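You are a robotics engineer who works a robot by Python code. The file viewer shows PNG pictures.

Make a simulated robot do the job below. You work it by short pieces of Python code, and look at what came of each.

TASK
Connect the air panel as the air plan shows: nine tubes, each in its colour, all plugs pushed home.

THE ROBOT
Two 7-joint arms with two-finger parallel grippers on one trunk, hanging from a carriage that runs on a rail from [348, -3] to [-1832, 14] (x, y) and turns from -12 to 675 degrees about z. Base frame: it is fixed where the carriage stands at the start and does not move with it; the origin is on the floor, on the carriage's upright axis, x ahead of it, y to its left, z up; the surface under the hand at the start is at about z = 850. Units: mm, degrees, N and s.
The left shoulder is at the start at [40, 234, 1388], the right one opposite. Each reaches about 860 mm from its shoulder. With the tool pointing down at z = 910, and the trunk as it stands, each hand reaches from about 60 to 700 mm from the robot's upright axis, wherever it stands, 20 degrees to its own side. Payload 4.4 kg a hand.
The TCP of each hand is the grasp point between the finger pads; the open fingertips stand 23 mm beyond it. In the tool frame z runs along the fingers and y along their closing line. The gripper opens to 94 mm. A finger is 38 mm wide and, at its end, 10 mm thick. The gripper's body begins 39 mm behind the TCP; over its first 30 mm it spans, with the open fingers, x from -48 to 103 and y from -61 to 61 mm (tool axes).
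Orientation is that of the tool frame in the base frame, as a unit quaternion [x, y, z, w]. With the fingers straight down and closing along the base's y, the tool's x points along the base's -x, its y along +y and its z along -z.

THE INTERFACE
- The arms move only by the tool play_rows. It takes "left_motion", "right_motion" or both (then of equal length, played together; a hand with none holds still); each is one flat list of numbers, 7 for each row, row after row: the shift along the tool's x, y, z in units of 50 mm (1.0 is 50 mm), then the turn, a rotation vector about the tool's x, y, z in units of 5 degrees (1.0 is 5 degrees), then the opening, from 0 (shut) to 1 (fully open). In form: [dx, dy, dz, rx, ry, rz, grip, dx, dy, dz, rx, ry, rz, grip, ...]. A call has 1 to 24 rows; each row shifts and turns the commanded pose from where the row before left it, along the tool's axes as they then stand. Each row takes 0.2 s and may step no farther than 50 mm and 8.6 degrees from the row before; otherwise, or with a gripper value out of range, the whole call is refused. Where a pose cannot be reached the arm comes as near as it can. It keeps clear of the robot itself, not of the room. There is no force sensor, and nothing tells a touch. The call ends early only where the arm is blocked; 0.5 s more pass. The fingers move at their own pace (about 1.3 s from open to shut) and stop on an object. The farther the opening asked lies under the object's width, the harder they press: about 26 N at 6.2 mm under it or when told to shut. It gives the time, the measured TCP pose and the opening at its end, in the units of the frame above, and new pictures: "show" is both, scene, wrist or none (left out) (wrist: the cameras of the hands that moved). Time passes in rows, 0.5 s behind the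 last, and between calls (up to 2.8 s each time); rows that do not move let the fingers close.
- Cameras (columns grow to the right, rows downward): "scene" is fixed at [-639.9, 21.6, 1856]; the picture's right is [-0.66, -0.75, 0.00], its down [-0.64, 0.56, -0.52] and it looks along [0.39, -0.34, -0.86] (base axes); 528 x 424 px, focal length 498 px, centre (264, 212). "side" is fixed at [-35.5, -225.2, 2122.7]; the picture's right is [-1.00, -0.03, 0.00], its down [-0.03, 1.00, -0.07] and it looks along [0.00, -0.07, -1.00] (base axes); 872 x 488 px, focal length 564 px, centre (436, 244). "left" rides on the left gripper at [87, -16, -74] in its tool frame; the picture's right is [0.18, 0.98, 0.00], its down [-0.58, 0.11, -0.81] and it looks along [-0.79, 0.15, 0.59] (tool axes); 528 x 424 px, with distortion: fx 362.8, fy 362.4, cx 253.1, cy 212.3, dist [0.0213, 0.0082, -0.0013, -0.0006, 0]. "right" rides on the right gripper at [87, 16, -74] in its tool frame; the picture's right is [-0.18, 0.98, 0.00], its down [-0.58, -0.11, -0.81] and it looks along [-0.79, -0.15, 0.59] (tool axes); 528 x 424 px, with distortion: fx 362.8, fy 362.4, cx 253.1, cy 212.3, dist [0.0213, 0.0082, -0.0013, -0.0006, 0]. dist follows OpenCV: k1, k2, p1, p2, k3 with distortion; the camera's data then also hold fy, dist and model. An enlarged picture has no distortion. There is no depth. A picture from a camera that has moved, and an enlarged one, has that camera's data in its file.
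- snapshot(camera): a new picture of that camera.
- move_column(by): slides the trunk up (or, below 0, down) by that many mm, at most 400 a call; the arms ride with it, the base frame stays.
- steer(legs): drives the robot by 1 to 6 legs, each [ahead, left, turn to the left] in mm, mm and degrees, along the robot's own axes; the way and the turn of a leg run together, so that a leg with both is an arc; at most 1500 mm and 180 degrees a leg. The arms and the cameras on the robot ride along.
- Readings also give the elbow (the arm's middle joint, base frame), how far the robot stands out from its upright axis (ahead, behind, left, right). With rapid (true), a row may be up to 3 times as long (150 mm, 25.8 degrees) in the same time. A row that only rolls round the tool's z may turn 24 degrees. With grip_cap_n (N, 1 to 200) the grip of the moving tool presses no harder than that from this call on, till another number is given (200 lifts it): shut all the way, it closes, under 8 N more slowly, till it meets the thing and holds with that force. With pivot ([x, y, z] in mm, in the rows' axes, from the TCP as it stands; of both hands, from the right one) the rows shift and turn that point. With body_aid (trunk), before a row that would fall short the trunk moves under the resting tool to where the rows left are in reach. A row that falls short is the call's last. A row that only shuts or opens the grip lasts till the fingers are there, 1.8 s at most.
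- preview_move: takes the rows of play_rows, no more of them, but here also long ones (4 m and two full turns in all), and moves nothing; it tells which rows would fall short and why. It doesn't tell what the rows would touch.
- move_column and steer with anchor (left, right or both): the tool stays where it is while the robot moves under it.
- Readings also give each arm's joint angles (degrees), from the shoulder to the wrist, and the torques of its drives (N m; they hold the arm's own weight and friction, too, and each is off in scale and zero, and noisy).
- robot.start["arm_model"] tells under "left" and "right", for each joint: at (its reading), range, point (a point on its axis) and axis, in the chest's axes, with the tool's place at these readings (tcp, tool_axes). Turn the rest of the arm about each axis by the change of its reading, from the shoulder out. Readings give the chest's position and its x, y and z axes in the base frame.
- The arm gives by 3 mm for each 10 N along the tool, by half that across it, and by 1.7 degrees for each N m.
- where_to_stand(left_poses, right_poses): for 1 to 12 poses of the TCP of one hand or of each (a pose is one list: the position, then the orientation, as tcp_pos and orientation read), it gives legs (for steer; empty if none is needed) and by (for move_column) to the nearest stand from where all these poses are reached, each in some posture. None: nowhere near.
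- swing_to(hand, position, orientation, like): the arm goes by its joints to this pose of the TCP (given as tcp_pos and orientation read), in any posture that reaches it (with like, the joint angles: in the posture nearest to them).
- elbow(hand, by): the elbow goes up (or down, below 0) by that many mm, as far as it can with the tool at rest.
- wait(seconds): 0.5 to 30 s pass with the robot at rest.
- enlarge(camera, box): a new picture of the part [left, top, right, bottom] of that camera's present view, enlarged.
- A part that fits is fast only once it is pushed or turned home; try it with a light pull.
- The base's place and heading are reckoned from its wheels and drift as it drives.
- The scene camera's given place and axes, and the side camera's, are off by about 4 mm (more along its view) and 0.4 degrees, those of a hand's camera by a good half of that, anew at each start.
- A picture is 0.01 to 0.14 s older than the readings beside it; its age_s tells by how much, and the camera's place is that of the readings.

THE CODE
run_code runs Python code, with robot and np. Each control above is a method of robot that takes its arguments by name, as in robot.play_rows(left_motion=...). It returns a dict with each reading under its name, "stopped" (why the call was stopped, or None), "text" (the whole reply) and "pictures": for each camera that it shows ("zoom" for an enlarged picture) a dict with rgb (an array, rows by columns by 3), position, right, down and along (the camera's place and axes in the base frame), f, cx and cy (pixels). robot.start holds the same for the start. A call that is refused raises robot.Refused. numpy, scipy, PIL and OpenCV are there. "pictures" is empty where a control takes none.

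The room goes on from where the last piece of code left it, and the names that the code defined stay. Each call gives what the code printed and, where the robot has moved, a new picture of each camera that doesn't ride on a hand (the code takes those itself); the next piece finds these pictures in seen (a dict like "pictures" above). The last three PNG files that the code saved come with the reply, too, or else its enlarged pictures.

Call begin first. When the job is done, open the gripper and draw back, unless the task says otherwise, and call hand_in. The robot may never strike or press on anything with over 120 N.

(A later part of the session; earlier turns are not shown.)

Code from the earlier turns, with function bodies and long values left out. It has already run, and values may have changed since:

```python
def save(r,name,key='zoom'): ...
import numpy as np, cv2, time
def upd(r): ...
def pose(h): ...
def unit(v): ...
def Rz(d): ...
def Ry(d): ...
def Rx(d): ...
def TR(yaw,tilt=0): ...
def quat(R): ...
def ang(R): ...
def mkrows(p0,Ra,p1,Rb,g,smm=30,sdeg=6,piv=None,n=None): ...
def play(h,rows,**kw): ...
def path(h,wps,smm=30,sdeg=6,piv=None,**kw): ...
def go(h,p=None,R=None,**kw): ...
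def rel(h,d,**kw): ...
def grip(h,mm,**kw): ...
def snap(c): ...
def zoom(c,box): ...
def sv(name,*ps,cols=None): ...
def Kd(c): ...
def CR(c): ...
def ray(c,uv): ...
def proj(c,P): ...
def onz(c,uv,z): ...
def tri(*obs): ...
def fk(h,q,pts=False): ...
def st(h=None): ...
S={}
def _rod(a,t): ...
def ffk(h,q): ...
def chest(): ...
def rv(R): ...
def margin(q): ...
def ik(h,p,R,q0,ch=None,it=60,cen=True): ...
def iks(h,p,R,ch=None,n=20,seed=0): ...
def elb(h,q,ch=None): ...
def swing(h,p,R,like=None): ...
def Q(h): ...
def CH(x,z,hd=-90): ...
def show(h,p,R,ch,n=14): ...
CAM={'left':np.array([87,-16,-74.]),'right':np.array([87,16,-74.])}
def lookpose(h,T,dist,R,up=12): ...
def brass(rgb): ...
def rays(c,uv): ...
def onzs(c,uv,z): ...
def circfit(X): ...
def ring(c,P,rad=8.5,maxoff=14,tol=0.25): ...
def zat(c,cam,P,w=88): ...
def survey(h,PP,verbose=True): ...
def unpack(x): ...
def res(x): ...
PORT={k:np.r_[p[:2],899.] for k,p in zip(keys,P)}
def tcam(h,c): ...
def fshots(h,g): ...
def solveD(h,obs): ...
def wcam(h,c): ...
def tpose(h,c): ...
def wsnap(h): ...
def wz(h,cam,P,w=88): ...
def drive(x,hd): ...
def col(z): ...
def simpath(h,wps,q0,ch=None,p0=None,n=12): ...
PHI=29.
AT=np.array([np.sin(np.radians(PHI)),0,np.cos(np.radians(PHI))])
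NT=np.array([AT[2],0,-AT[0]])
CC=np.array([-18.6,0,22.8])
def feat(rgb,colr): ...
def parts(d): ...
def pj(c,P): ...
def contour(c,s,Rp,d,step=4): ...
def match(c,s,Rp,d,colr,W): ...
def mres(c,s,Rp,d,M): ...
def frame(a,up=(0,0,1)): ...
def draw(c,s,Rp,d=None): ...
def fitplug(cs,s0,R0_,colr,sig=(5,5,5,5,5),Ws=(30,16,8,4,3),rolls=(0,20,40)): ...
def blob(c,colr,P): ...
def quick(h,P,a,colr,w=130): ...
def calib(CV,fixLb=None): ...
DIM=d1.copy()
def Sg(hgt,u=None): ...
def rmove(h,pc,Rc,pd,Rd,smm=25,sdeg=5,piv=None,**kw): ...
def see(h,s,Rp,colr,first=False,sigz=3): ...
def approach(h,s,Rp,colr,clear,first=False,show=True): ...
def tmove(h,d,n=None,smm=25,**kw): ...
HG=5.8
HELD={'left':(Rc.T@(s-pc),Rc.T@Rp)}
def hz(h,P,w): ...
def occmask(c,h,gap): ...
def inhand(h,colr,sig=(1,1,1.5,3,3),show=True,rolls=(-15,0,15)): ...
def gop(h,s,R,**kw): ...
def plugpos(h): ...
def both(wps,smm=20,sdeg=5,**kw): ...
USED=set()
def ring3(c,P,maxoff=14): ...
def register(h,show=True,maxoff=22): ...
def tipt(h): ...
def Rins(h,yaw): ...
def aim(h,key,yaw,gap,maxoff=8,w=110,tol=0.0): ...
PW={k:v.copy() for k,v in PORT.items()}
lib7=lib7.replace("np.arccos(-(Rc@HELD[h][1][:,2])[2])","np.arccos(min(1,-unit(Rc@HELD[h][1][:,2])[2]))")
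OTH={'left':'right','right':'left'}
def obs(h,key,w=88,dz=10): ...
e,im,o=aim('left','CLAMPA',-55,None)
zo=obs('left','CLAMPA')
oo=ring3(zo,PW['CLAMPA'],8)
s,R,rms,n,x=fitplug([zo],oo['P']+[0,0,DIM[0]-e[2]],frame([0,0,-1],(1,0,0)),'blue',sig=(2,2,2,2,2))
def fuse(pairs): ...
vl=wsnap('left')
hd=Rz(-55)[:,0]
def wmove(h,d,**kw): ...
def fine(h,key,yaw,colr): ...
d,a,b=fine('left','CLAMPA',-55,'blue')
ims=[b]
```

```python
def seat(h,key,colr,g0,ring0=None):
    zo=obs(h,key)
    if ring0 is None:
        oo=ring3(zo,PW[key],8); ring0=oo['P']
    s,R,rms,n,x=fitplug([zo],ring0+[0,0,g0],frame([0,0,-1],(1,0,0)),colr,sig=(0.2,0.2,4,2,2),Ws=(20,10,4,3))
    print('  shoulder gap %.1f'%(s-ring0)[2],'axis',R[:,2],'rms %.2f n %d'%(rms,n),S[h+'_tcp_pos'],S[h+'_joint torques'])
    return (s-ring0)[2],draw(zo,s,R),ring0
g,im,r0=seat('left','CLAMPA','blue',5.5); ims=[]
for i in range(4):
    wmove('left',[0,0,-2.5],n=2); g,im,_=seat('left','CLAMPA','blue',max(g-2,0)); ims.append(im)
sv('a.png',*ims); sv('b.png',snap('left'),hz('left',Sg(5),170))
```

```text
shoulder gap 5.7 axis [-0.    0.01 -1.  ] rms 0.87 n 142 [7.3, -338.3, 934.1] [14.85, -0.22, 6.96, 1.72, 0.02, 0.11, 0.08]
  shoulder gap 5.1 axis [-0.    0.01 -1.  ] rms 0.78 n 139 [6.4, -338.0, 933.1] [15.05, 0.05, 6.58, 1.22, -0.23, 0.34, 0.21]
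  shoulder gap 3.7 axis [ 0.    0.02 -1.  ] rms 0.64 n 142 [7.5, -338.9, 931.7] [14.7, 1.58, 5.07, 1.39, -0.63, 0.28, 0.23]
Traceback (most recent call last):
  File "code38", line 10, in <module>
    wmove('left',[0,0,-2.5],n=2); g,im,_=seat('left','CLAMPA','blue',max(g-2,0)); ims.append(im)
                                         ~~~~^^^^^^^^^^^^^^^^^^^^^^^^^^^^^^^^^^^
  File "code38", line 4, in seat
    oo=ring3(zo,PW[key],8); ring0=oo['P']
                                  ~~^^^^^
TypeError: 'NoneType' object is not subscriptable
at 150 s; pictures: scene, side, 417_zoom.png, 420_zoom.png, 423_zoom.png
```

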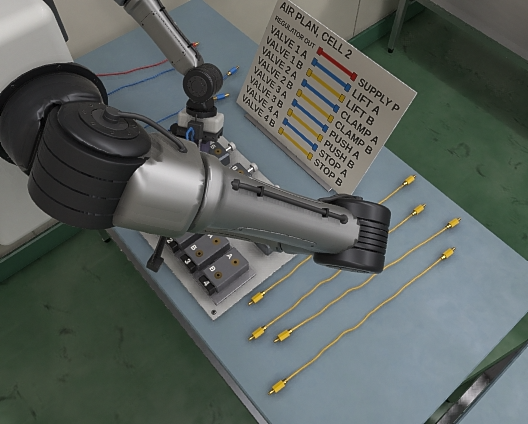

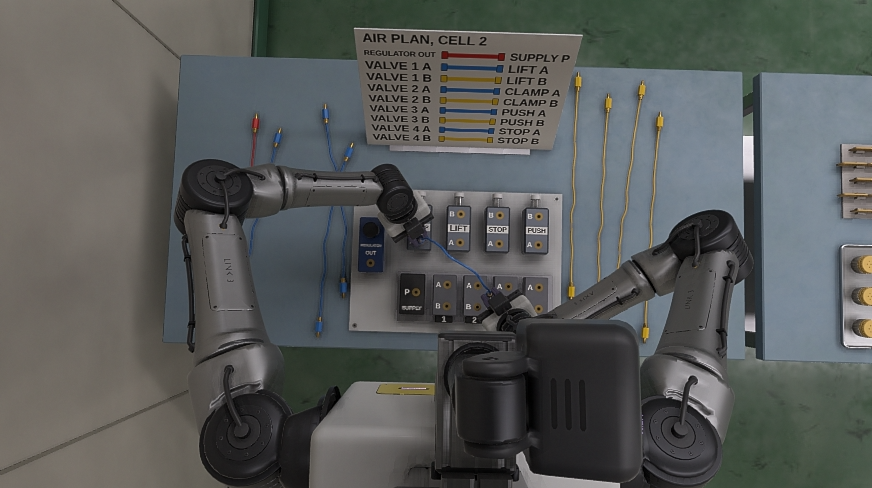

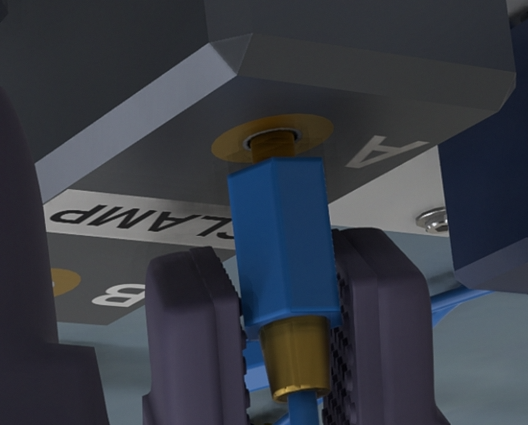

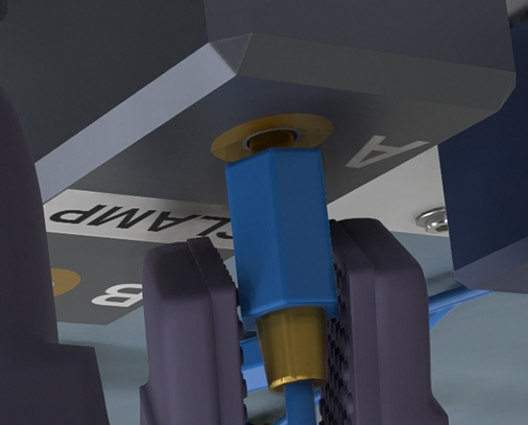

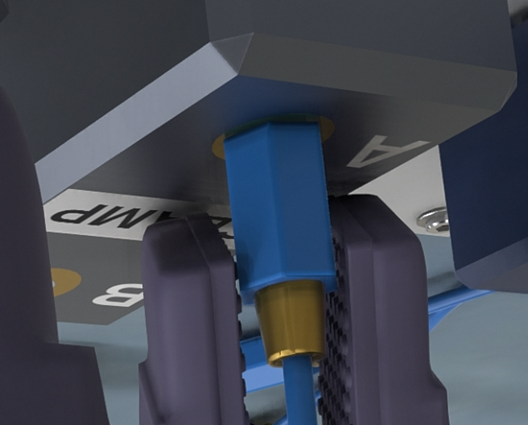

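```python
vo=wsnap('right'); uv=proj(vo,PW['CLAMPA']+[0,0,10]); box=[uv[0]-44,uv[1]-35,uv[0]+44,uv[1]+35]
ims=[zoom('right',box)]; print(S['left_tcp_pos'],S['left_joint torques'])
for dz in (-2.5,5,2.5,-2.5):
    wmove('left',[0,0,dz],n=2); ims.append(zoom('right',box)); print(dz,S['left_tcp_pos'],S['left_joint torques'])
def shift(a,b,roi):
    x0,y0,x1,y1=roi;A=cv2.cvtColor(a['rgb'],cv2.COLOR_RGB2GRAY).astype(np.float32);B=cv2.cvtColor(b['rgb'],cv2.COLOR_RGB2GRAY).astype(np.float32)
    m=cv2.matchTemplate(B,A[y0:y1,x0:x1],cv2.TM_CCOEFF_NORMED);j=np.unravel_index(m.argmax(),m.shape);return j[1]-x0,j[0]-y0,round(float(m.max()),2)
for i in ims: print('plug',shift(ims[0],i,(250,250,325,370)),'finger',shift(ims[0],i,(130,190,220,290)),'block',shift(ims[0],i,(340,120,440,190)))
sv('a.png',*ims[:4]); sv('b.png',snap('left'),hz('left',Sg(5),170))
```

```text
[6.5, -338.1, 927.0] [15.27, 0.31, 4.48, 0.85, -0.6, 0.44, 0.23]
-2.5 [6.6, -338.1, 927.0] [12.44, 1.23, 4.03, -1.15, -1.05, 0.41, 0.06]
5 [6.6, -337.9, 927.1] [16.29, 0.62, 5.83, 2.19, 0.02, -0.31, 0.18]
2.5 [6.6, -337.7, 927.2] [16.92, 0.02, 6.95, 4.13, 0.67, -0.37, 0.1]
-2.5 [6.5, -337.8, 927.1] [14.72, 0.65, 6.73, 2.6, 0.11, -0.05, 0.17]
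plug (np.int64(0), np.int64(0), 1.0) finger (np.int64(0), np.int64(0), 1.0) block (np.int64(0), np.int64(0), 1.0)
plug (np.int64(2), np.int64(-1), 0.99) finger (np.int64(2), np.int64(-1), 0.99) block (np.int64(2), np.int64(-1), 1.0)
plug (np.int64(6), np.int64(0), 0.99) finger (np.int64(5), np.int64(1), 0.99) block (np.int64(4), np.int64(1), 1.0)
plug (np.int64(7), np.int64(-2), 0.98) finger (np.int64(5), np.int64(-1), 0.98) block (np.int64(4), np.int64(0), 1.0)
plug (np.int64(2), np.int64(-3), 0.97) finger (np.int64(2), np.int64(-2), 0.98) block (np.int64(1), np.int64(-2), 1.0)
at 152 s; pictures: scene, side, a.png, b.png
```

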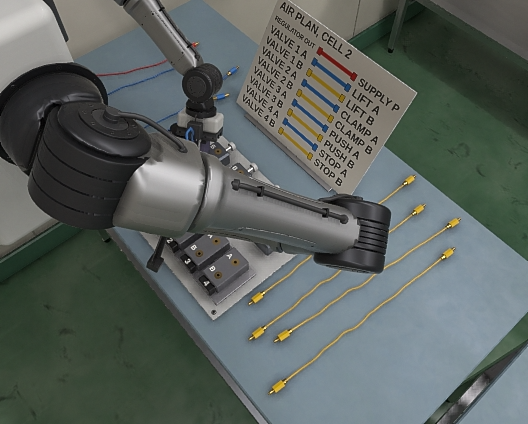

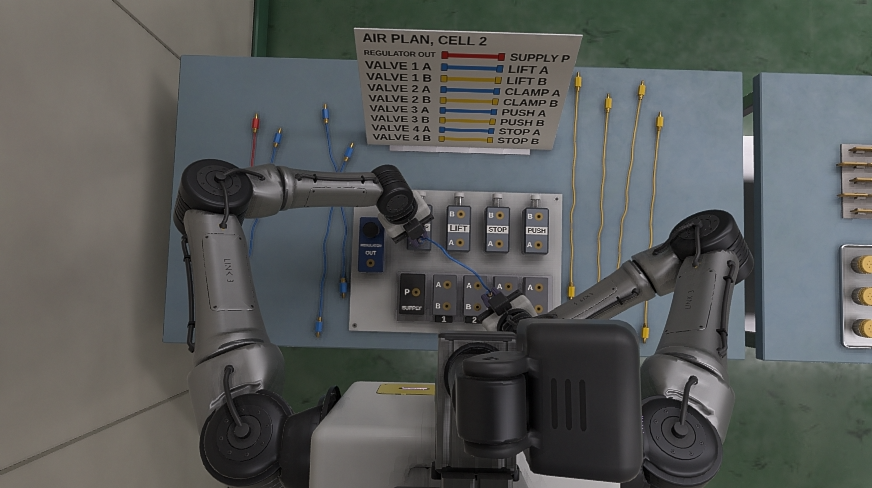

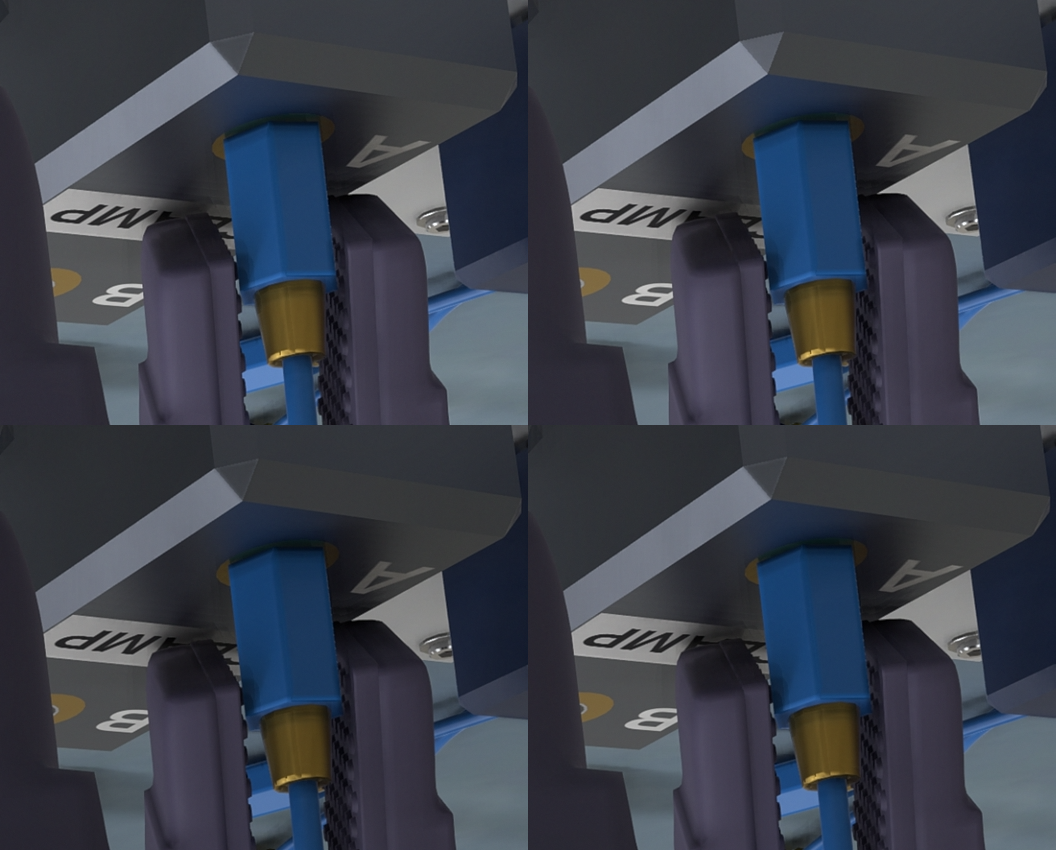

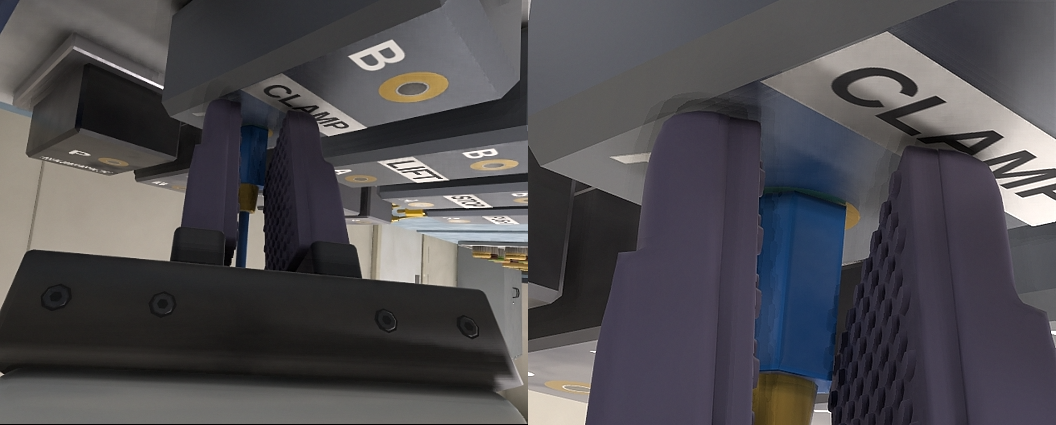

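```python
def release(h,yaw,out=35,up=60,g=26):
    grip(h,g); hd=Rz(yaw)[:,0]; p,R=pose(h)
    path(h,[(p+hd*14+[0,0,5],None),(p+hd*out+[0,0,20],None),(p+hd*out+[0,0,up],None)],smm=15)
release('left',-55); USED.add('CLAMPA')
grip('left',94)
gop('right',PW['2A']+[0,0,36],Rins('right',125))
register('right',maxoff=8)
e,im,o=aim('right','2A',125,10)
e,im,o=aim('right','2A',125,3.5)
d,a,b=fine('right','2A',125,'blue')
sv('a.png',a,b,snap('left'),snap('right'))
```

```text
register right ['REG', 'P', '1A', '2A', 'STOPA', 'STOPB'] [ 2.11  2.09 -0.23 -0.06] z 898.4 rms 0.16
  right 2A ring-tip: toward cam 2.3 side -1.3 down 23.4 | ring z 898.3 r 8.42 arc 1.00 tilt 0.3
  right 2A ring-tip: toward cam 0.1 side 1.3 down 9.7 | ring z 897.9 r 8.37 arc 1.00 tilt 0.2
  right 2A ring-tip: toward cam -0.5 side -1.1 down 3.3 | ring z 897.4 r 8.30 arc 0.90 tilt 0.2
  fused ring-tip: toward cam -2.3 side -0.8 down 4.2 obs axis [ 0.02 -0.   -1.  ] rms 0.87 n 123
at 159 s; pictures: scene, side, a.png
```

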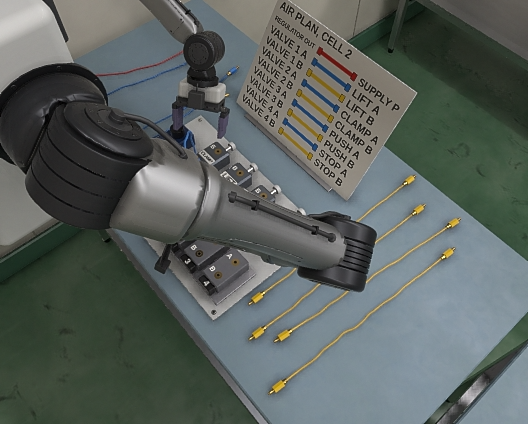

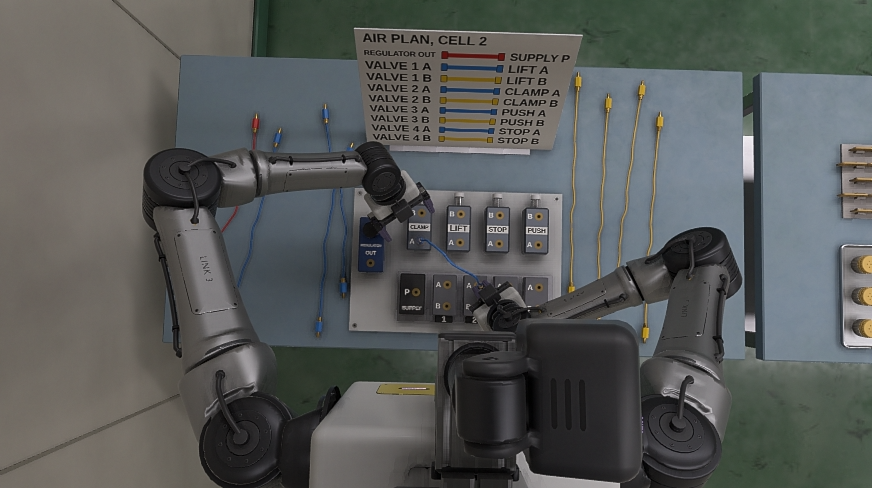

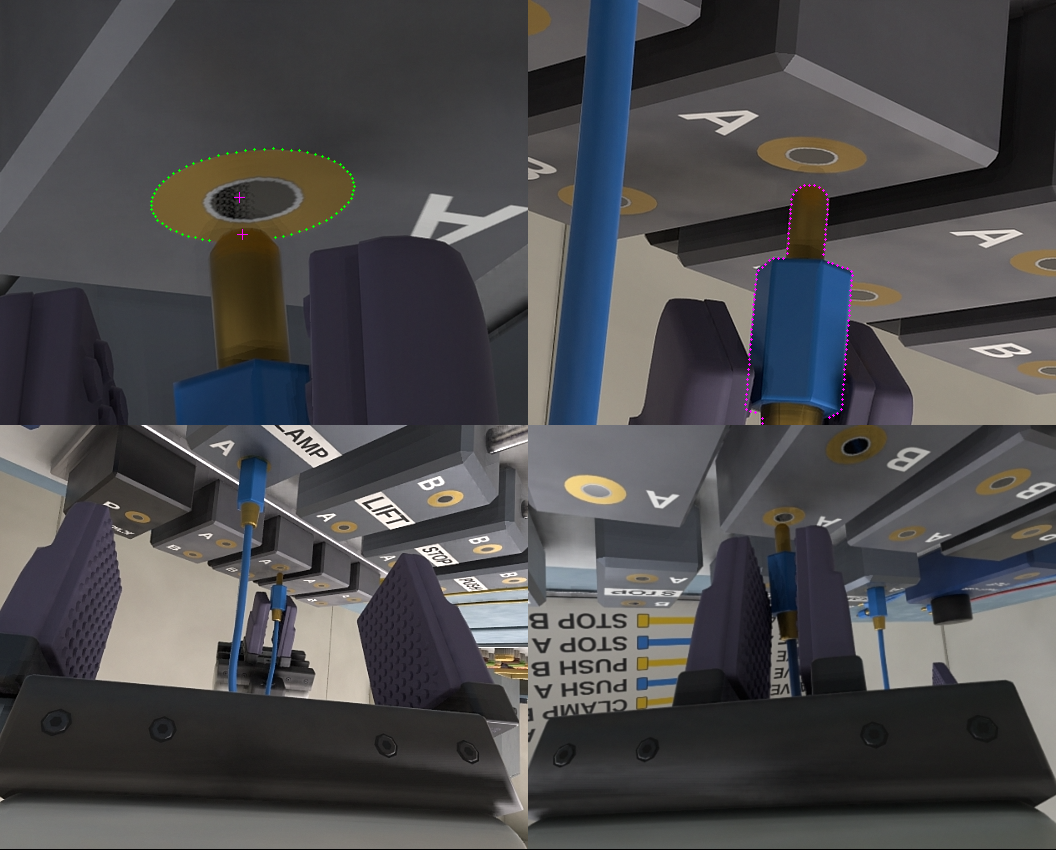

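```python
lib8=r'''
def ofit(h,key,colr,g0,ringt):
    """shoulder height over the ring, seen by the other hand; ringt is the ring in that hand's tool frame"""
    zo=obs(h,key);pc,Rc=tpose(OTH[h],zo);r0=pc+Rc@ringt
    s,R,rms,n,x=fitplug([zo],r0+[0,0,g0],frame([0,0,-1],(1,0,0)),colr,sig=(0.3,0.3,5,2,2),Ws=(30,15,6,3))
    print('  shoulder gap %.1f'%(s-r0)[2],'axis',R[:,2],'rms %.2f n %d'%(rms,n),'tcp',S[h+'_tcp_pos'],'tq',S[h+'_joint torques'][:4])
    return (s-r0)[2],draw(zo,s,R)
def fine(h,key,yaw,colr):
    e,im,o=aim(h,key,yaw,None); vl=wsnap(h)
    zo=obs(h,key); oo=ring3(zo,PW[key],8)
    if oo is None: sv('a.png',im,zo,snap(OTH[h])); raise RuntimeError('observer sees no ring')
    s,R,rms,n,x=fitplug([zo],oo['P']+[0,0,DIM[0]]-e,frame([0,0,-1],(1,0,0)),colr,sig=(2,2,2,2,2),Ws=(16,8,4,3))
    d=fuse([(-e,PW[key]-vl['position']),(s+R[:,2]*DIM[0]-oo['P'],PW[key]-zo['position'])])
    print('  fused ring-tip: toward cam %.1f side %.1f down %.1f'%(-d@Rz(yaw)[:,0],-d@Rz(yaw)[:,1],d[2]),'obs axis',R[:,2],'rms %.2f n %d'%(rms,n))
    pc,Rc=tpose(OTH[h],zo);global RINGT;RINGT=Rc.T@(oo['P']-pc)
    return d,im,draw(zo,s,R)
def align(h,key,yaw,colr):
    for i in range(7):
        d,a,b=fine(h,key,yaw,colr)
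        if np.linalg.norm(d[:2])<0.8 and d[2]<3.2: break
        wmove(h,[-0.75*d[0],-0.75*d[1],min(0,2.2-d[2]) if d[2]>1.2 else 1])
    return d,a,b
def push(h,key,colr,d):
    z0=pose(h)[0][2]-d[2]
    wmove(h,[-0.5*d[0],-0.5*d[1],-d[2]-5.5],n=5); g,i1=ofit(h,key,colr,9,RINGT); dz=z0-pose(h)[0][2]
    if g>11 or dz<2:
        print('  not entered',dz); wmove(h,[0,0,8],n=3); return False,[i1]
    wmove(h,[0,0,-13.5],n=8); g,i2=ofit(h,key,colr,0,RINGT); d1=z0-pose(h)[0][2]
    wmove(h,[0,0,8.5],n=4); g2,i3=ofit(h,key,colr,0,RINGT); d2=z0-pose(h)[0][2]
    wmove(h,[0,0,-3],n=2)
    print('  depth by tcp: pushed %.1f pulled %.1f'%(d1,d2))
    return (g<1.2 and g2<1.4),[i1,i2,i3]
'''
open('lib8.py','w').write(lib8); exec(lib8)
d,a,b=align('right','2A',125,'blue')
ok,ims=push('right','2A','blue',d); print(ok)
sv('a.png',b,*ims)
```

```text
right 2A ring-tip: toward cam -0.5 side -1.1 down 3.2 | ring z 897.4 r 8.30 arc 0.90 tilt 0.2
  fused ring-tip: toward cam -2.3 side -0.9 down 4.2 obs axis [ 0.02 -0.   -1.  ] rms 0.87 n 124
  right 2A ring-tip: toward cam 0.8 side -0.5 down 1.1 | ring z 897.4 r 8.30 arc 0.90 tilt 0.1
  fused ring-tip: toward cam -0.5 side -0.3 down 1.7 obs axis [ 0.02 -0.   -1.  ] rms 0.87 n 132
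  shoulder gap 8.6 axis [ 0.02  0.   -1.  ] rms 1.51 n 145 tcp [-142.2, -210.5, 936.3] tq [6.15, 1.48, 2.58, 6.04]
  shoulder gap 0.3 axis [ 0.01  0.   -1.  ] rms 1.07 n 111 tcp [-141.4, -209.7, 927.5] tq [5.88, 4.38, 0.34, -0.52]
  shoulder gap 0.2 axis [ 0.01  0.   -1.  ] rms 0.75 n 107 tcp [-141.3, -209.7, 927.6] tq [6.89, 1.12, 2.54, 9.0]
  depth by tcp: pushed 11.3 pulled 11.2
True
at 164 s; pictures: scene, side, a.png
```

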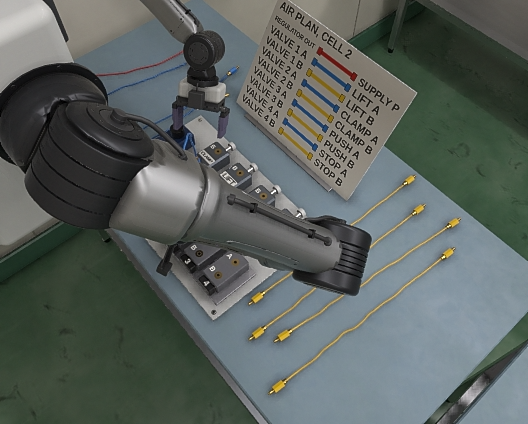

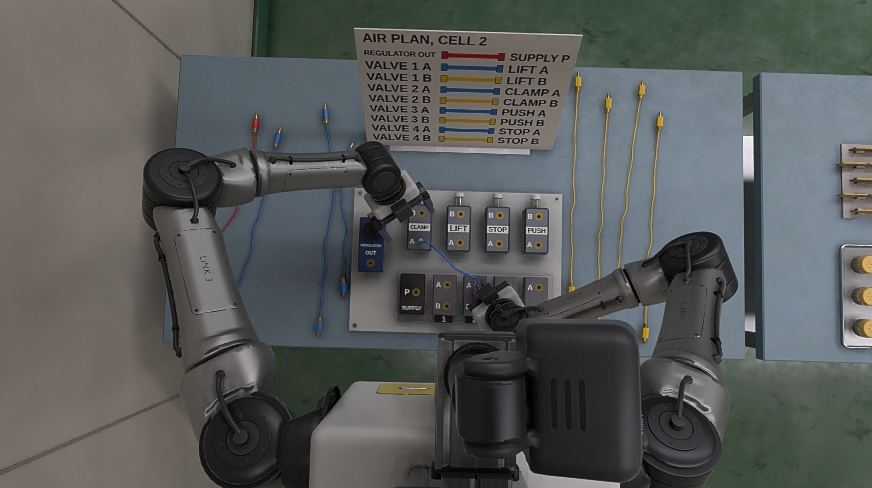

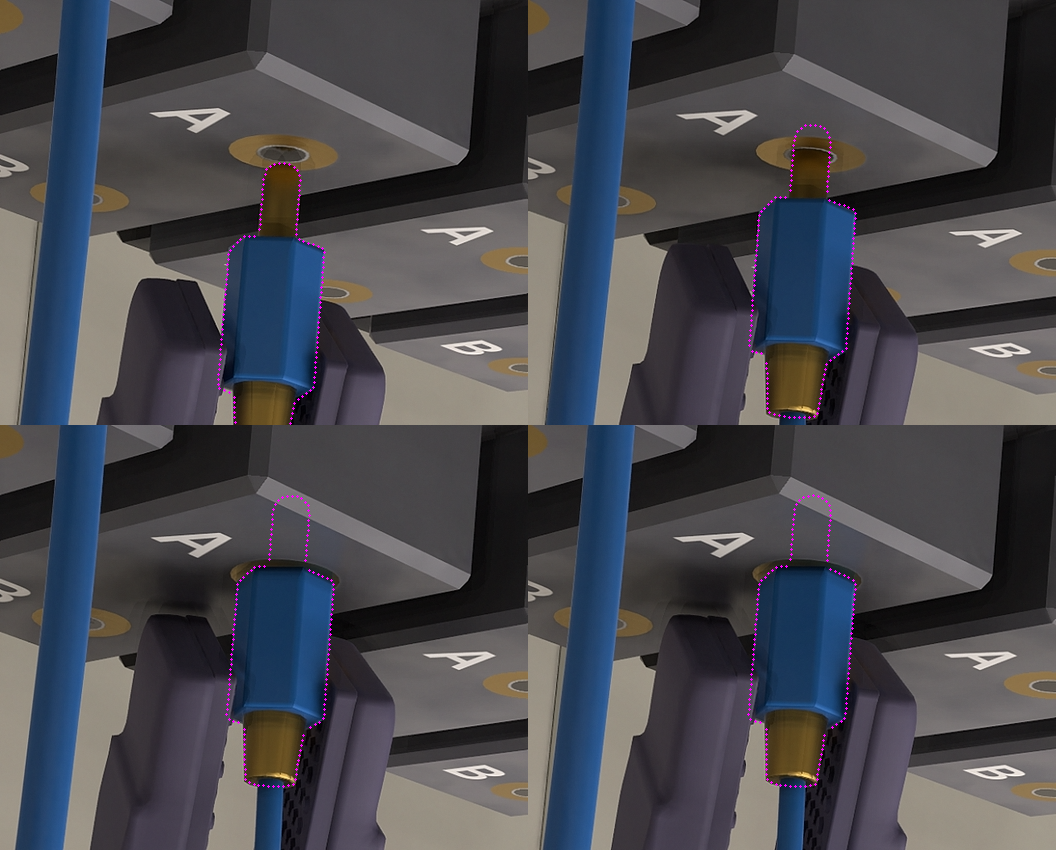

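```python
vo=wsnap('left'); uv=proj(vo,PW['2A']+[0,0,10]); box=[uv[0]-44,uv[1]-35,uv[0]+44,uv[1]+35]
ims=[zoom('left',box)]
grip('right',19); ims.append(zoom('left',box)); print(S['right_tcp_pos'])
wmove('right',[0,0,2.5]); print(grip('right',0),S['right_tcp_pos']); ims.append(zoom('left',box))
wmove('right',[0,0,-6],n=4); print(S['right_tcp_pos'],S['right_joint torques']); ims.append(zoom('left',box))
wmove('right',[0,0,6],n=3)
for i in ims: print('plug',shift(ims[0],i,(245,270,300,365)),'finger',shift(ims[0],i,(120,170,210,290)),'block',shift(ims[0],i,(140,40,330,130)))
sv('a.png',*ims)
```

```text
[-142.4, -211.6, 928.0]
13.9 [-142.9, -210.5, 928.4]
[-142.9, -209.7, 927.5] [4.62, 2.91, 1.5, 2.32, 0.54, 0.14, 0.07]
plug (np.int64(0), np.int64(0), 1.0) finger (np.int64(0), np.int64(0), 1.0) block (np.int64(0), np.int64(0), 1.0)
plug (np.int64(-3), np.int64(0), 0.95) finger (np.int64(-10), np.int64(-1), 0.94) block (np.int64(-2), np.int64(1), 0.99)
plug (np.int64(7), np.int64(2), 0.95) finger (np.int64(3), np.int64(8), 0.84) block (np.int64(1), np.int64(1), 0.99)
plug (np.int64(-1), np.int64(-3), 0.95) finger (np.int64(-2), np.int64(2), 0.98) block (np.int64(-2), np.int64(2), 0.99)
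at 169 s; pictures: scene, side, a.png
```

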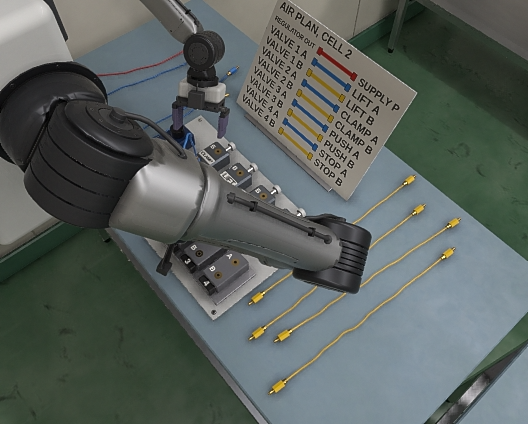

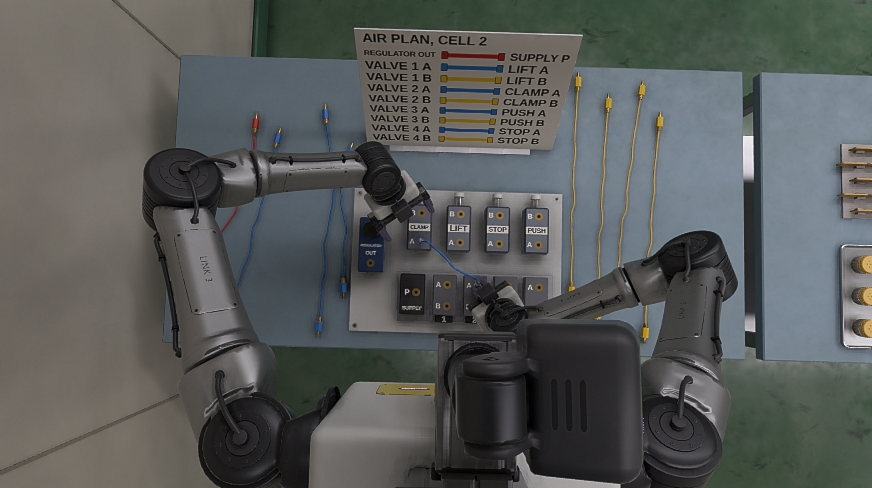

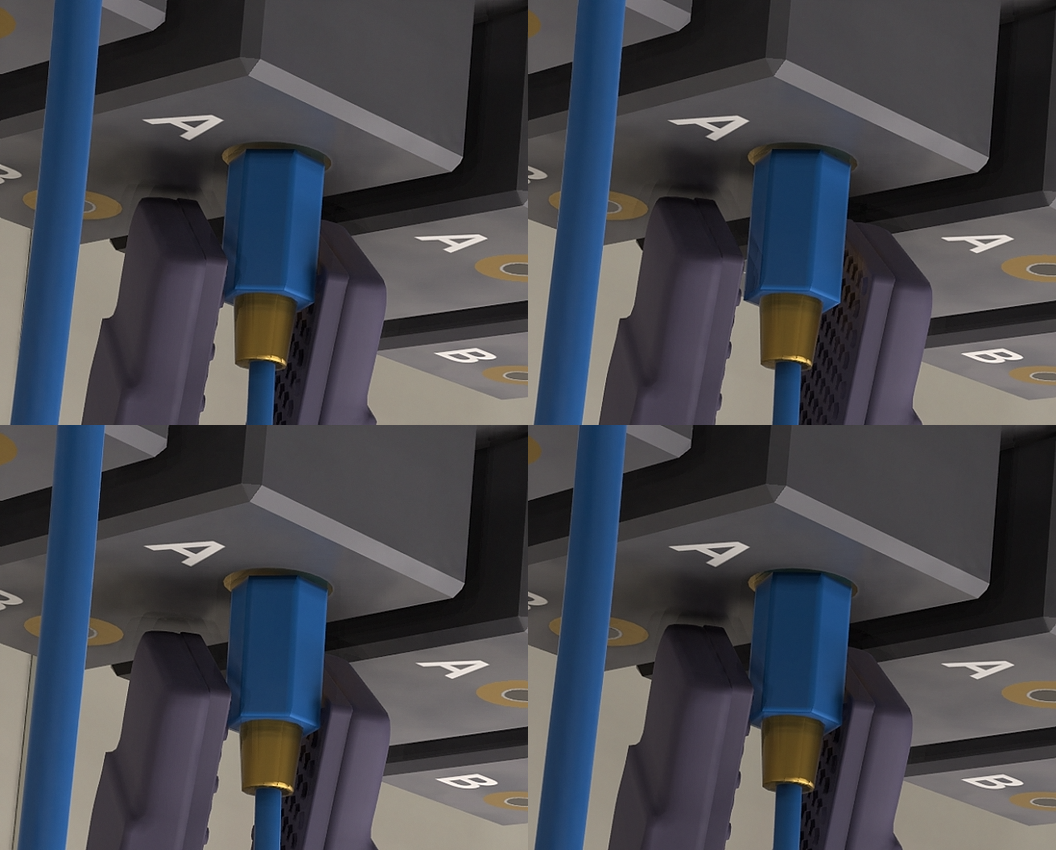

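```python
ref=ims[0]
grip('right',19); hd=Rz(125)[:,0]
wmove('right',-3*hd+[0,0,2.5],n=2); ims=[zoom('left',box)]; print(grip('right',0),S['right_tcp_pos']); ims.append(zoom('left',box))
wmove('right',[0,0,-6],n=4); print(S['right_tcp_pos'],S['right_joint torques']); ims.append(zoom('left',box))
wmove('right',[0,0,5],n=3); grip('right',22); ims.append(zoom('left',box))
for i in ims: print('plug',shift(ref,i,(245,270,300,365)),'finger',shift(ref,i,(120,170,210,290)),'block',shift(ref,i,(140,40,330,130)))
sv('a.png',*ims)
```

```text
13.7 [-140.6, -212.8, 930.0]
[-140.5, -212.5, 929.6] [4.99, 3.37, 0.98, 1.7, 0.82, 0.26, 0.11]
plug (np.int64(2), np.int64(-2), 0.92) finger (np.int64(-11), np.int64(15), 0.6) block (np.int64(1), np.int64(2), 0.99)
plug (np.int64(5), np.int64(-2), 0.9) finger (np.int64(318), np.int64(-54), 0.57) block (np.int64(1), np.int64(2), 0.99)
plug (np.int64(-3), np.int64(-3), 0.9) finger (np.int64(-1), np.int64(14), 0.61) block (np.int64(-3), np.int64(2), 1.0)
plug (np.int64(1), np.int64(-3), 0.87) finger (np.int64(-22), np.int64(12), 0.65) block (np.int64(1), np.int64(1), 1.0)
at 175 s; pictures: scene, side, a.png
```

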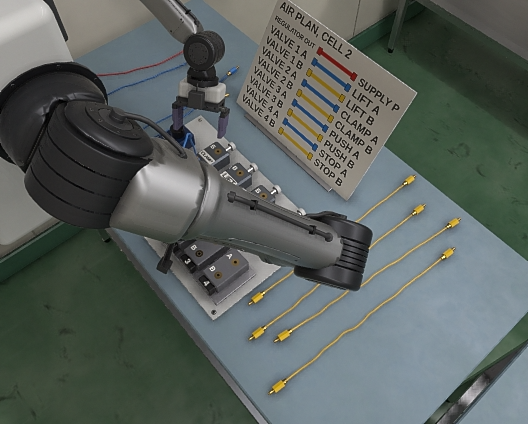

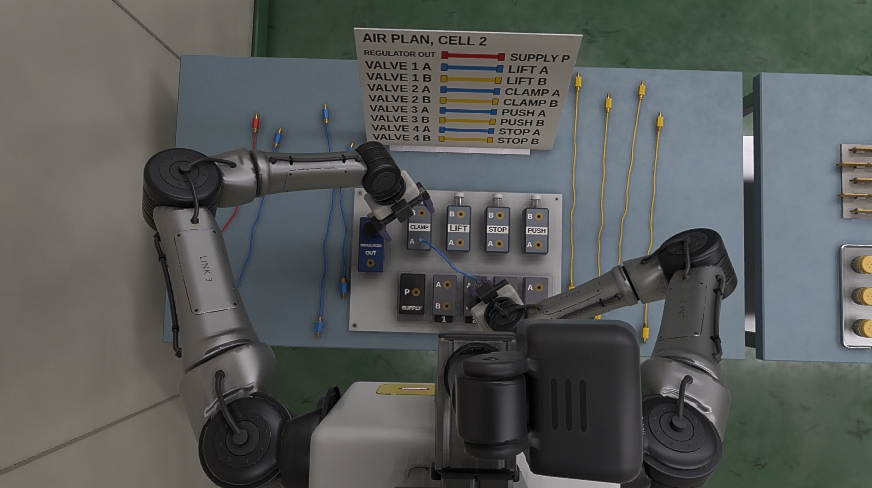

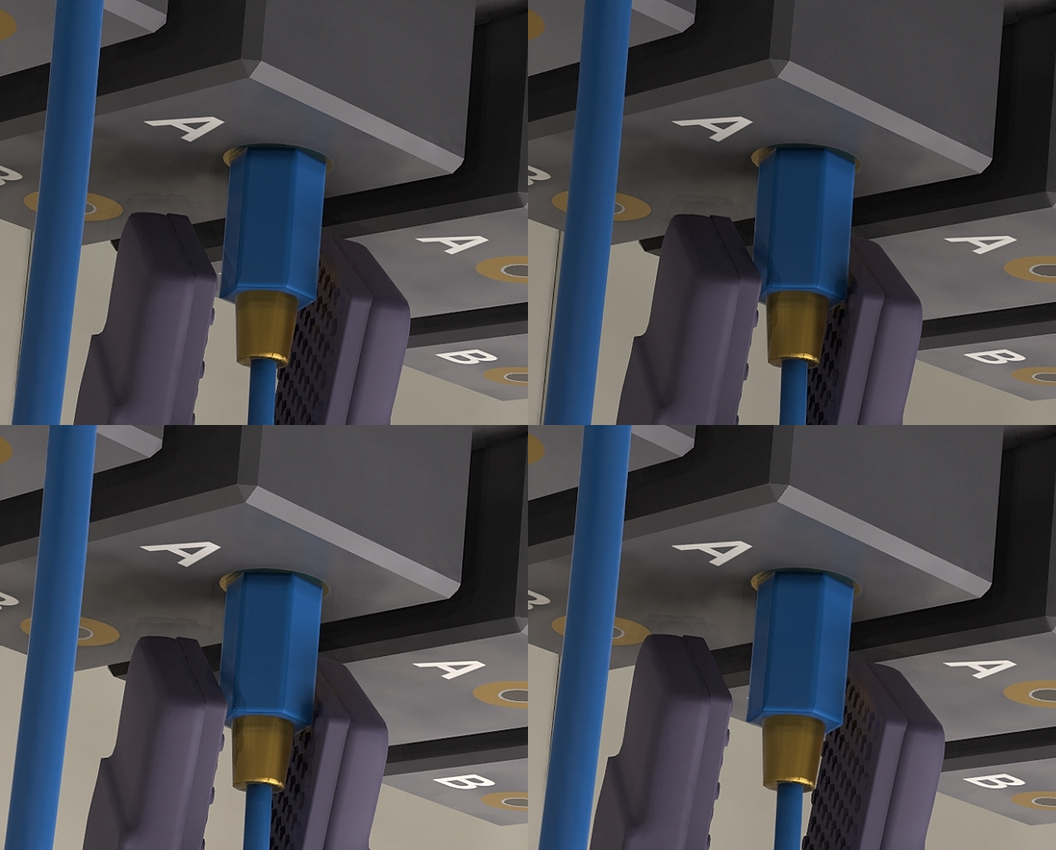

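```python
release('right',125,out=45,up=75); USED.add('2A'); grip('right',34); grip('left',34)
UU=20.2
def RP(ahead,left,dz):
    c,Rc=chest(); return c+Rc@[ahead,left,dz]
def HD():
    c,Rc=chest(); return np.degrees(np.arctan2(Rc[1,0],Rc[0,0]))+90
col(1590)
go('left',RP(440,40,-440),TR(-90+HD(),25)); go('right',RP(210,-110,-430),TR(95+HD(),15)); st()
drive(200,-75)
sd=snap('side'); sc=snap('scene'); za=zat('side',sd,[-80,-280,950],230); zb2=zat('scene',sc,[-80,-280,950],230); sv('a.png',za); sv('b.png',zb2)
```

```text
left [ -29.1 -439.2 1151.3] x [ 0.   -0.9   0.43] z [-0.   -0.43 -0.9 ] gap 33.9 q [76.8, 14.8, -126.1, 104.0, 36.5, -64.5, -64.8] elb [236.7, -395.3, 1485.9]
right [-178.4 -209.6 1160.6] x [-0.08  0.96  0.26] z [-0.02  0.26 -0.97] gap 33.8 q [49.1, 35.5, -102.6, 127.6, 56.2, -83.6, 92.1] elb [-494.9, -277.0, 1376.9]
base [-67.6, 2.3, -89.9] chest [-68.6, 0.7, 1589.7] out [511.0, 94.0, 378.0, 498.0] t 188.2
STOPPED stopped in leg 2: the robot was blocked (the scanner: something stands in an arm's way); the commanded pose is now the measured one
base [195.4, -2.5, -77.7] [197.6, -2.7, 1589.9] [512.0, 94.0, 378.0, 498.0] elbows [580.4, -318.8, 1487.9] [-158.1, -368.1, 1374.0]
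at 194 s; pictures: scene, side, a.png, b.png
```

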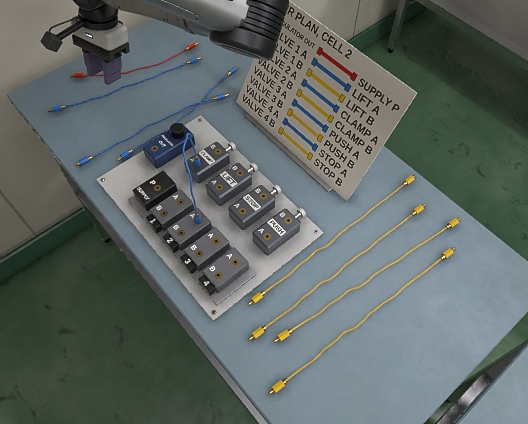

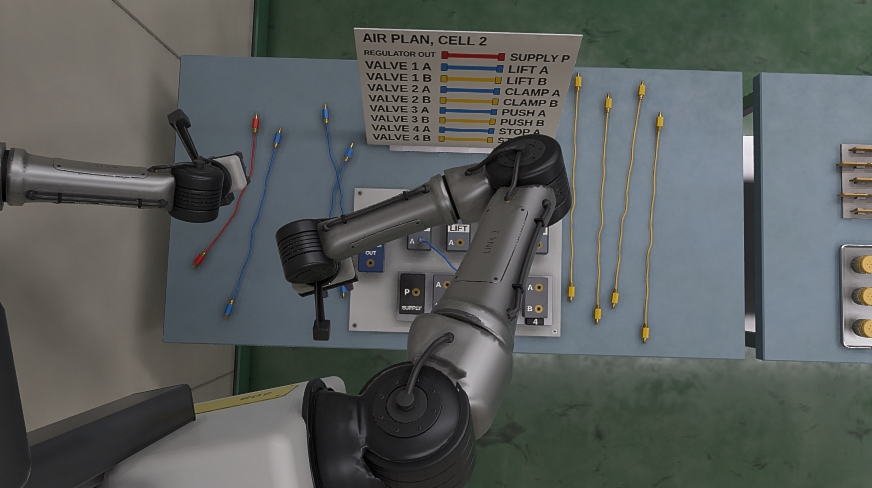

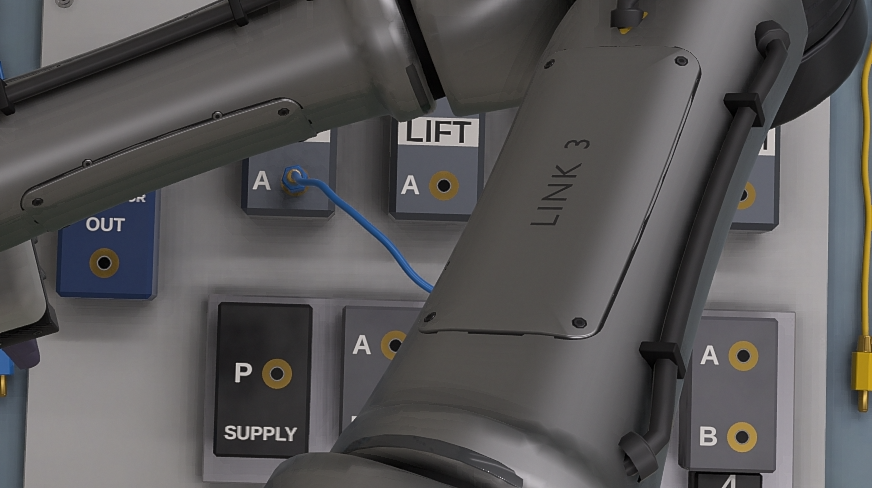

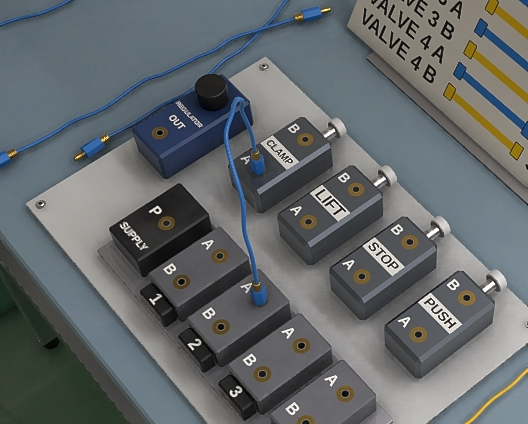

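```python
_drive=drive
def drive(x,hd):
    c,Rc=chest();h0=np.degrees(np.arctan2(Rc[1,0],Rc[0,0]))
    for k in('left_elbow','left_tcp_pos'):
        e=np.array(S[k])-c
        m=max(x+e[0],x+(Rz(hd-h0)@e)[0])
        if m>530 and m>S[k][0]+1: raise RuntimeError('%s would reach x=%.0f'%(k,m))
    _drive(x,hd)
drive(197,-86)
A,B=PORT['CLAMPA'],PORT['2A']; n=unit(np.cross(B-A,[0,0,1]))
for uv in [(240,100),(228,135),(232,175),(250,230)]:
    o,d=ray(zb2,uv); print(o+d*((A-o)@n)/(d@n))
ch=CH(197,1460,-86)
simpath('left',[([180,-505,950],TR(-115,61)),([180,-505,878],TR(-115,61)),([185,-495,920],TR(-112,25)),([200,-420,1005],TR(-95,-29))],Q('left'),ch)
simpath('right',[([218,-150,950],TR(92,61)),([218,-150,878],TR(92,61)),([190,-195,1005],TR(100,-29))],Q('right'),ch)
```

```text
base [200.9, 0.2, -85.8] [197.6, -2.7, 1589.9] [512.0, 94.0, 378.0, 499.0] elbows [532.9, -372.4, 1487.3] [-206.6, -310.0, 1373.4]
[ -11.07 -315.86 1025.02]
[ -97.86 -252.02 1108.8 ]
[-116.65 -238.2  1084.87]
[ -92.95 -255.63  957.56]
    left [ 180 -505  950] [ 37.  13. -89.  76. -28. -39. -92.] margin 31 err 0.0 elb [ 506. -245. 1165.] 554
    left [ 180 -505  878] [ 29.   6. -81.  57. -47. -28. -83.] margin 29 err 0.0 elb [ 458. -212. 1136.] 503
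    left [ 185 -495  920] [  47.    8.  -93.   70.   29.  -53. -124.] margin 30 err 0.0 elb [ 475. -293. 1201.] 480
    left [ 200 -420 1005] [  61.    5.  -99.   67.   91.  -85. -125.] margin 28 err 0.0 elb [ 455. -348. 1272.] 475
    right [ 218 -150  950] [  38.   13. -102.   86.  100.  -80.   72.] margin 19 err 0.0 elb [ -74. -286. 1165.] -74
    right [ 218 -150  878] [  33.    8. -101.   69.   98.  -80.   61.] margin 31 err 0.0 elb [ -44. -255. 1141.] -44
    right [ 190 -195 1005] [  30.   21. -107.  125.   -6. -101.   99.] margin 14 err 0.0 elb [-129. -235. 1143.] -61
at 195 s; pictures: scene, side
```

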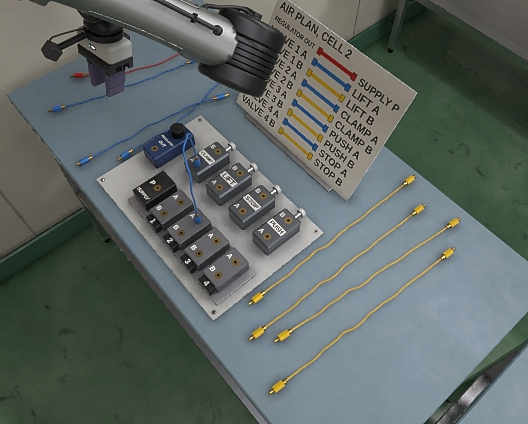

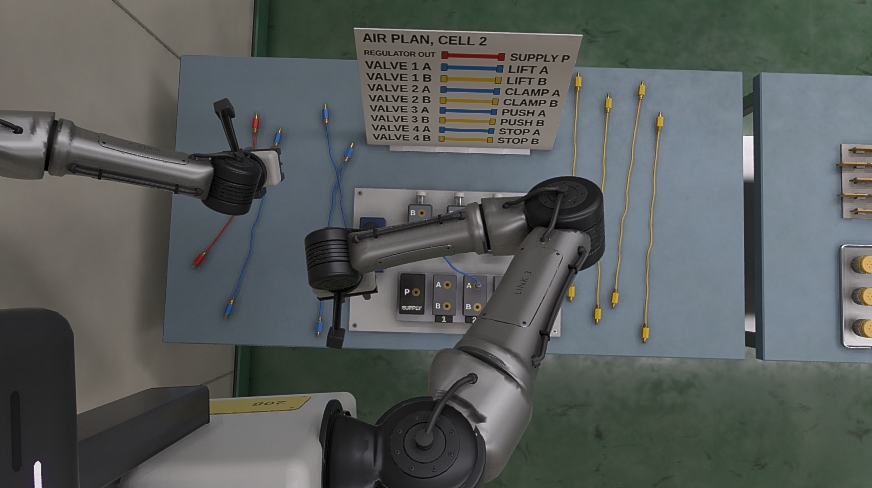

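```python
lib9=r'''
def prepick(h,P,yaw,z=945):
    a=Rz(yaw)[:,0];R=TR(yaw,90-PHI);p=np.array(P,float)+a*11-R@Sg(HG);p[2]=z;return p,R
def pick(h,P,yaw,colr,move=True,gap=34):
    if abs(S[h+'_finger_gap']-gap)>2: grip(h,gap)
    if move: go(h,*prepick(h,P,yaw),smm=25,sdeg=5)
    a=Rz(yaw)[:,0]
    z,s,Rp=approach(h,np.array(P,float)+a*11,frame(a),colr,25,True)
    z,s,Rp=approach(h,s,Rp,colr,6,show=False)
    z,s,Rp=approach(h,s,Rp,colr,1.5,show=False)
    for i in range(6):
        z,s,Rp=approach(h,s,Rp,colr,None,show=False);pc,Rc=tpose(h,z);d=Rc.T@(s-pc)-CC;u,y,hh=d@AT,d[1],d@NT
        print('   u %.1f y %.1f h %.1f'%(u,y,hh),'side %.1f'%np.degrees((Rc.T@Rp)[1,2]))
        okl=abs(u-UU)<0.8 and abs(y)<1.6
        if okl and hh>5.3 or i==5: break
        tmove(h,0.7*((u-UU)*AT+[0,y,0])+NT*(hh-(HG+0.2 if okl or abs(u-UU)<1.5 else HG-1)))
    sh=Rc.T@(s-pc);sh[1]=0;Rh=Rc.T@Rp
    g=grip(h,0);HELD[h]=(sh,Rh)
    zz=inhand(h,colr,sig=(0.3,1,1.5,3,0.5),rolls=(-20,0,20))
    sh=CAM[h]+(zz[1]-CAM[h])*(1-1.0/140);HELD[h]=(sh,zz[2]);print('   gap',g,'tcp',S[h+'_tcp_pos'],'elbow',S[h+'_elbow'])
    return s,Rp[:,2],draw(z,s,Rp),draw(*zz)
'''
open('lib9.py','w').write(lib9); exec(lib9)
go('left',[205,-480,1130],TR(-110,40)); col(1460); st('left')
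sf,af,a,b=pick('left',[168,-522,857],-115,'blue')
sv('a.png',a,b)
```

```text
off target left [-0.4  1.8  1.8] 0.2
left [ 205.8 -479.1 1004.1] x [-0.26 -0.72  0.64] z [-0.22 -0.61 -0.77] gap 33.9 q [72.3, 9.4, -126.8, 93.6, 15.0, -53.4, -74.6] elb [496.6, -371.7, 1331.4]
off target left [-0.2   1.16 -2.3 ] 0.3
left plug [ 160.82 -532.7   855.71] yaw -109.8 | u 23.1 y 2.1 h -60.8 a_t [ 0.48 -0.09  0.87] rms 0.32 n 147
   u 19.6 y 1.4 h 5.0 side 0.5
   u 19.9 y 0.7 h 5.5 side 0.3
left held u 20.5 y 0.2 h 5.4 phi 29.0 side -0.1 tip [ 2.49  0.14 49.64] roll -0 rms 0.57 n 116
   gap 13.6 tcp [169.9, -501.9, 877.5] elbow [426.4, -291.1, 1196.6]
at 204 s; pictures: scene, side, a.png
```

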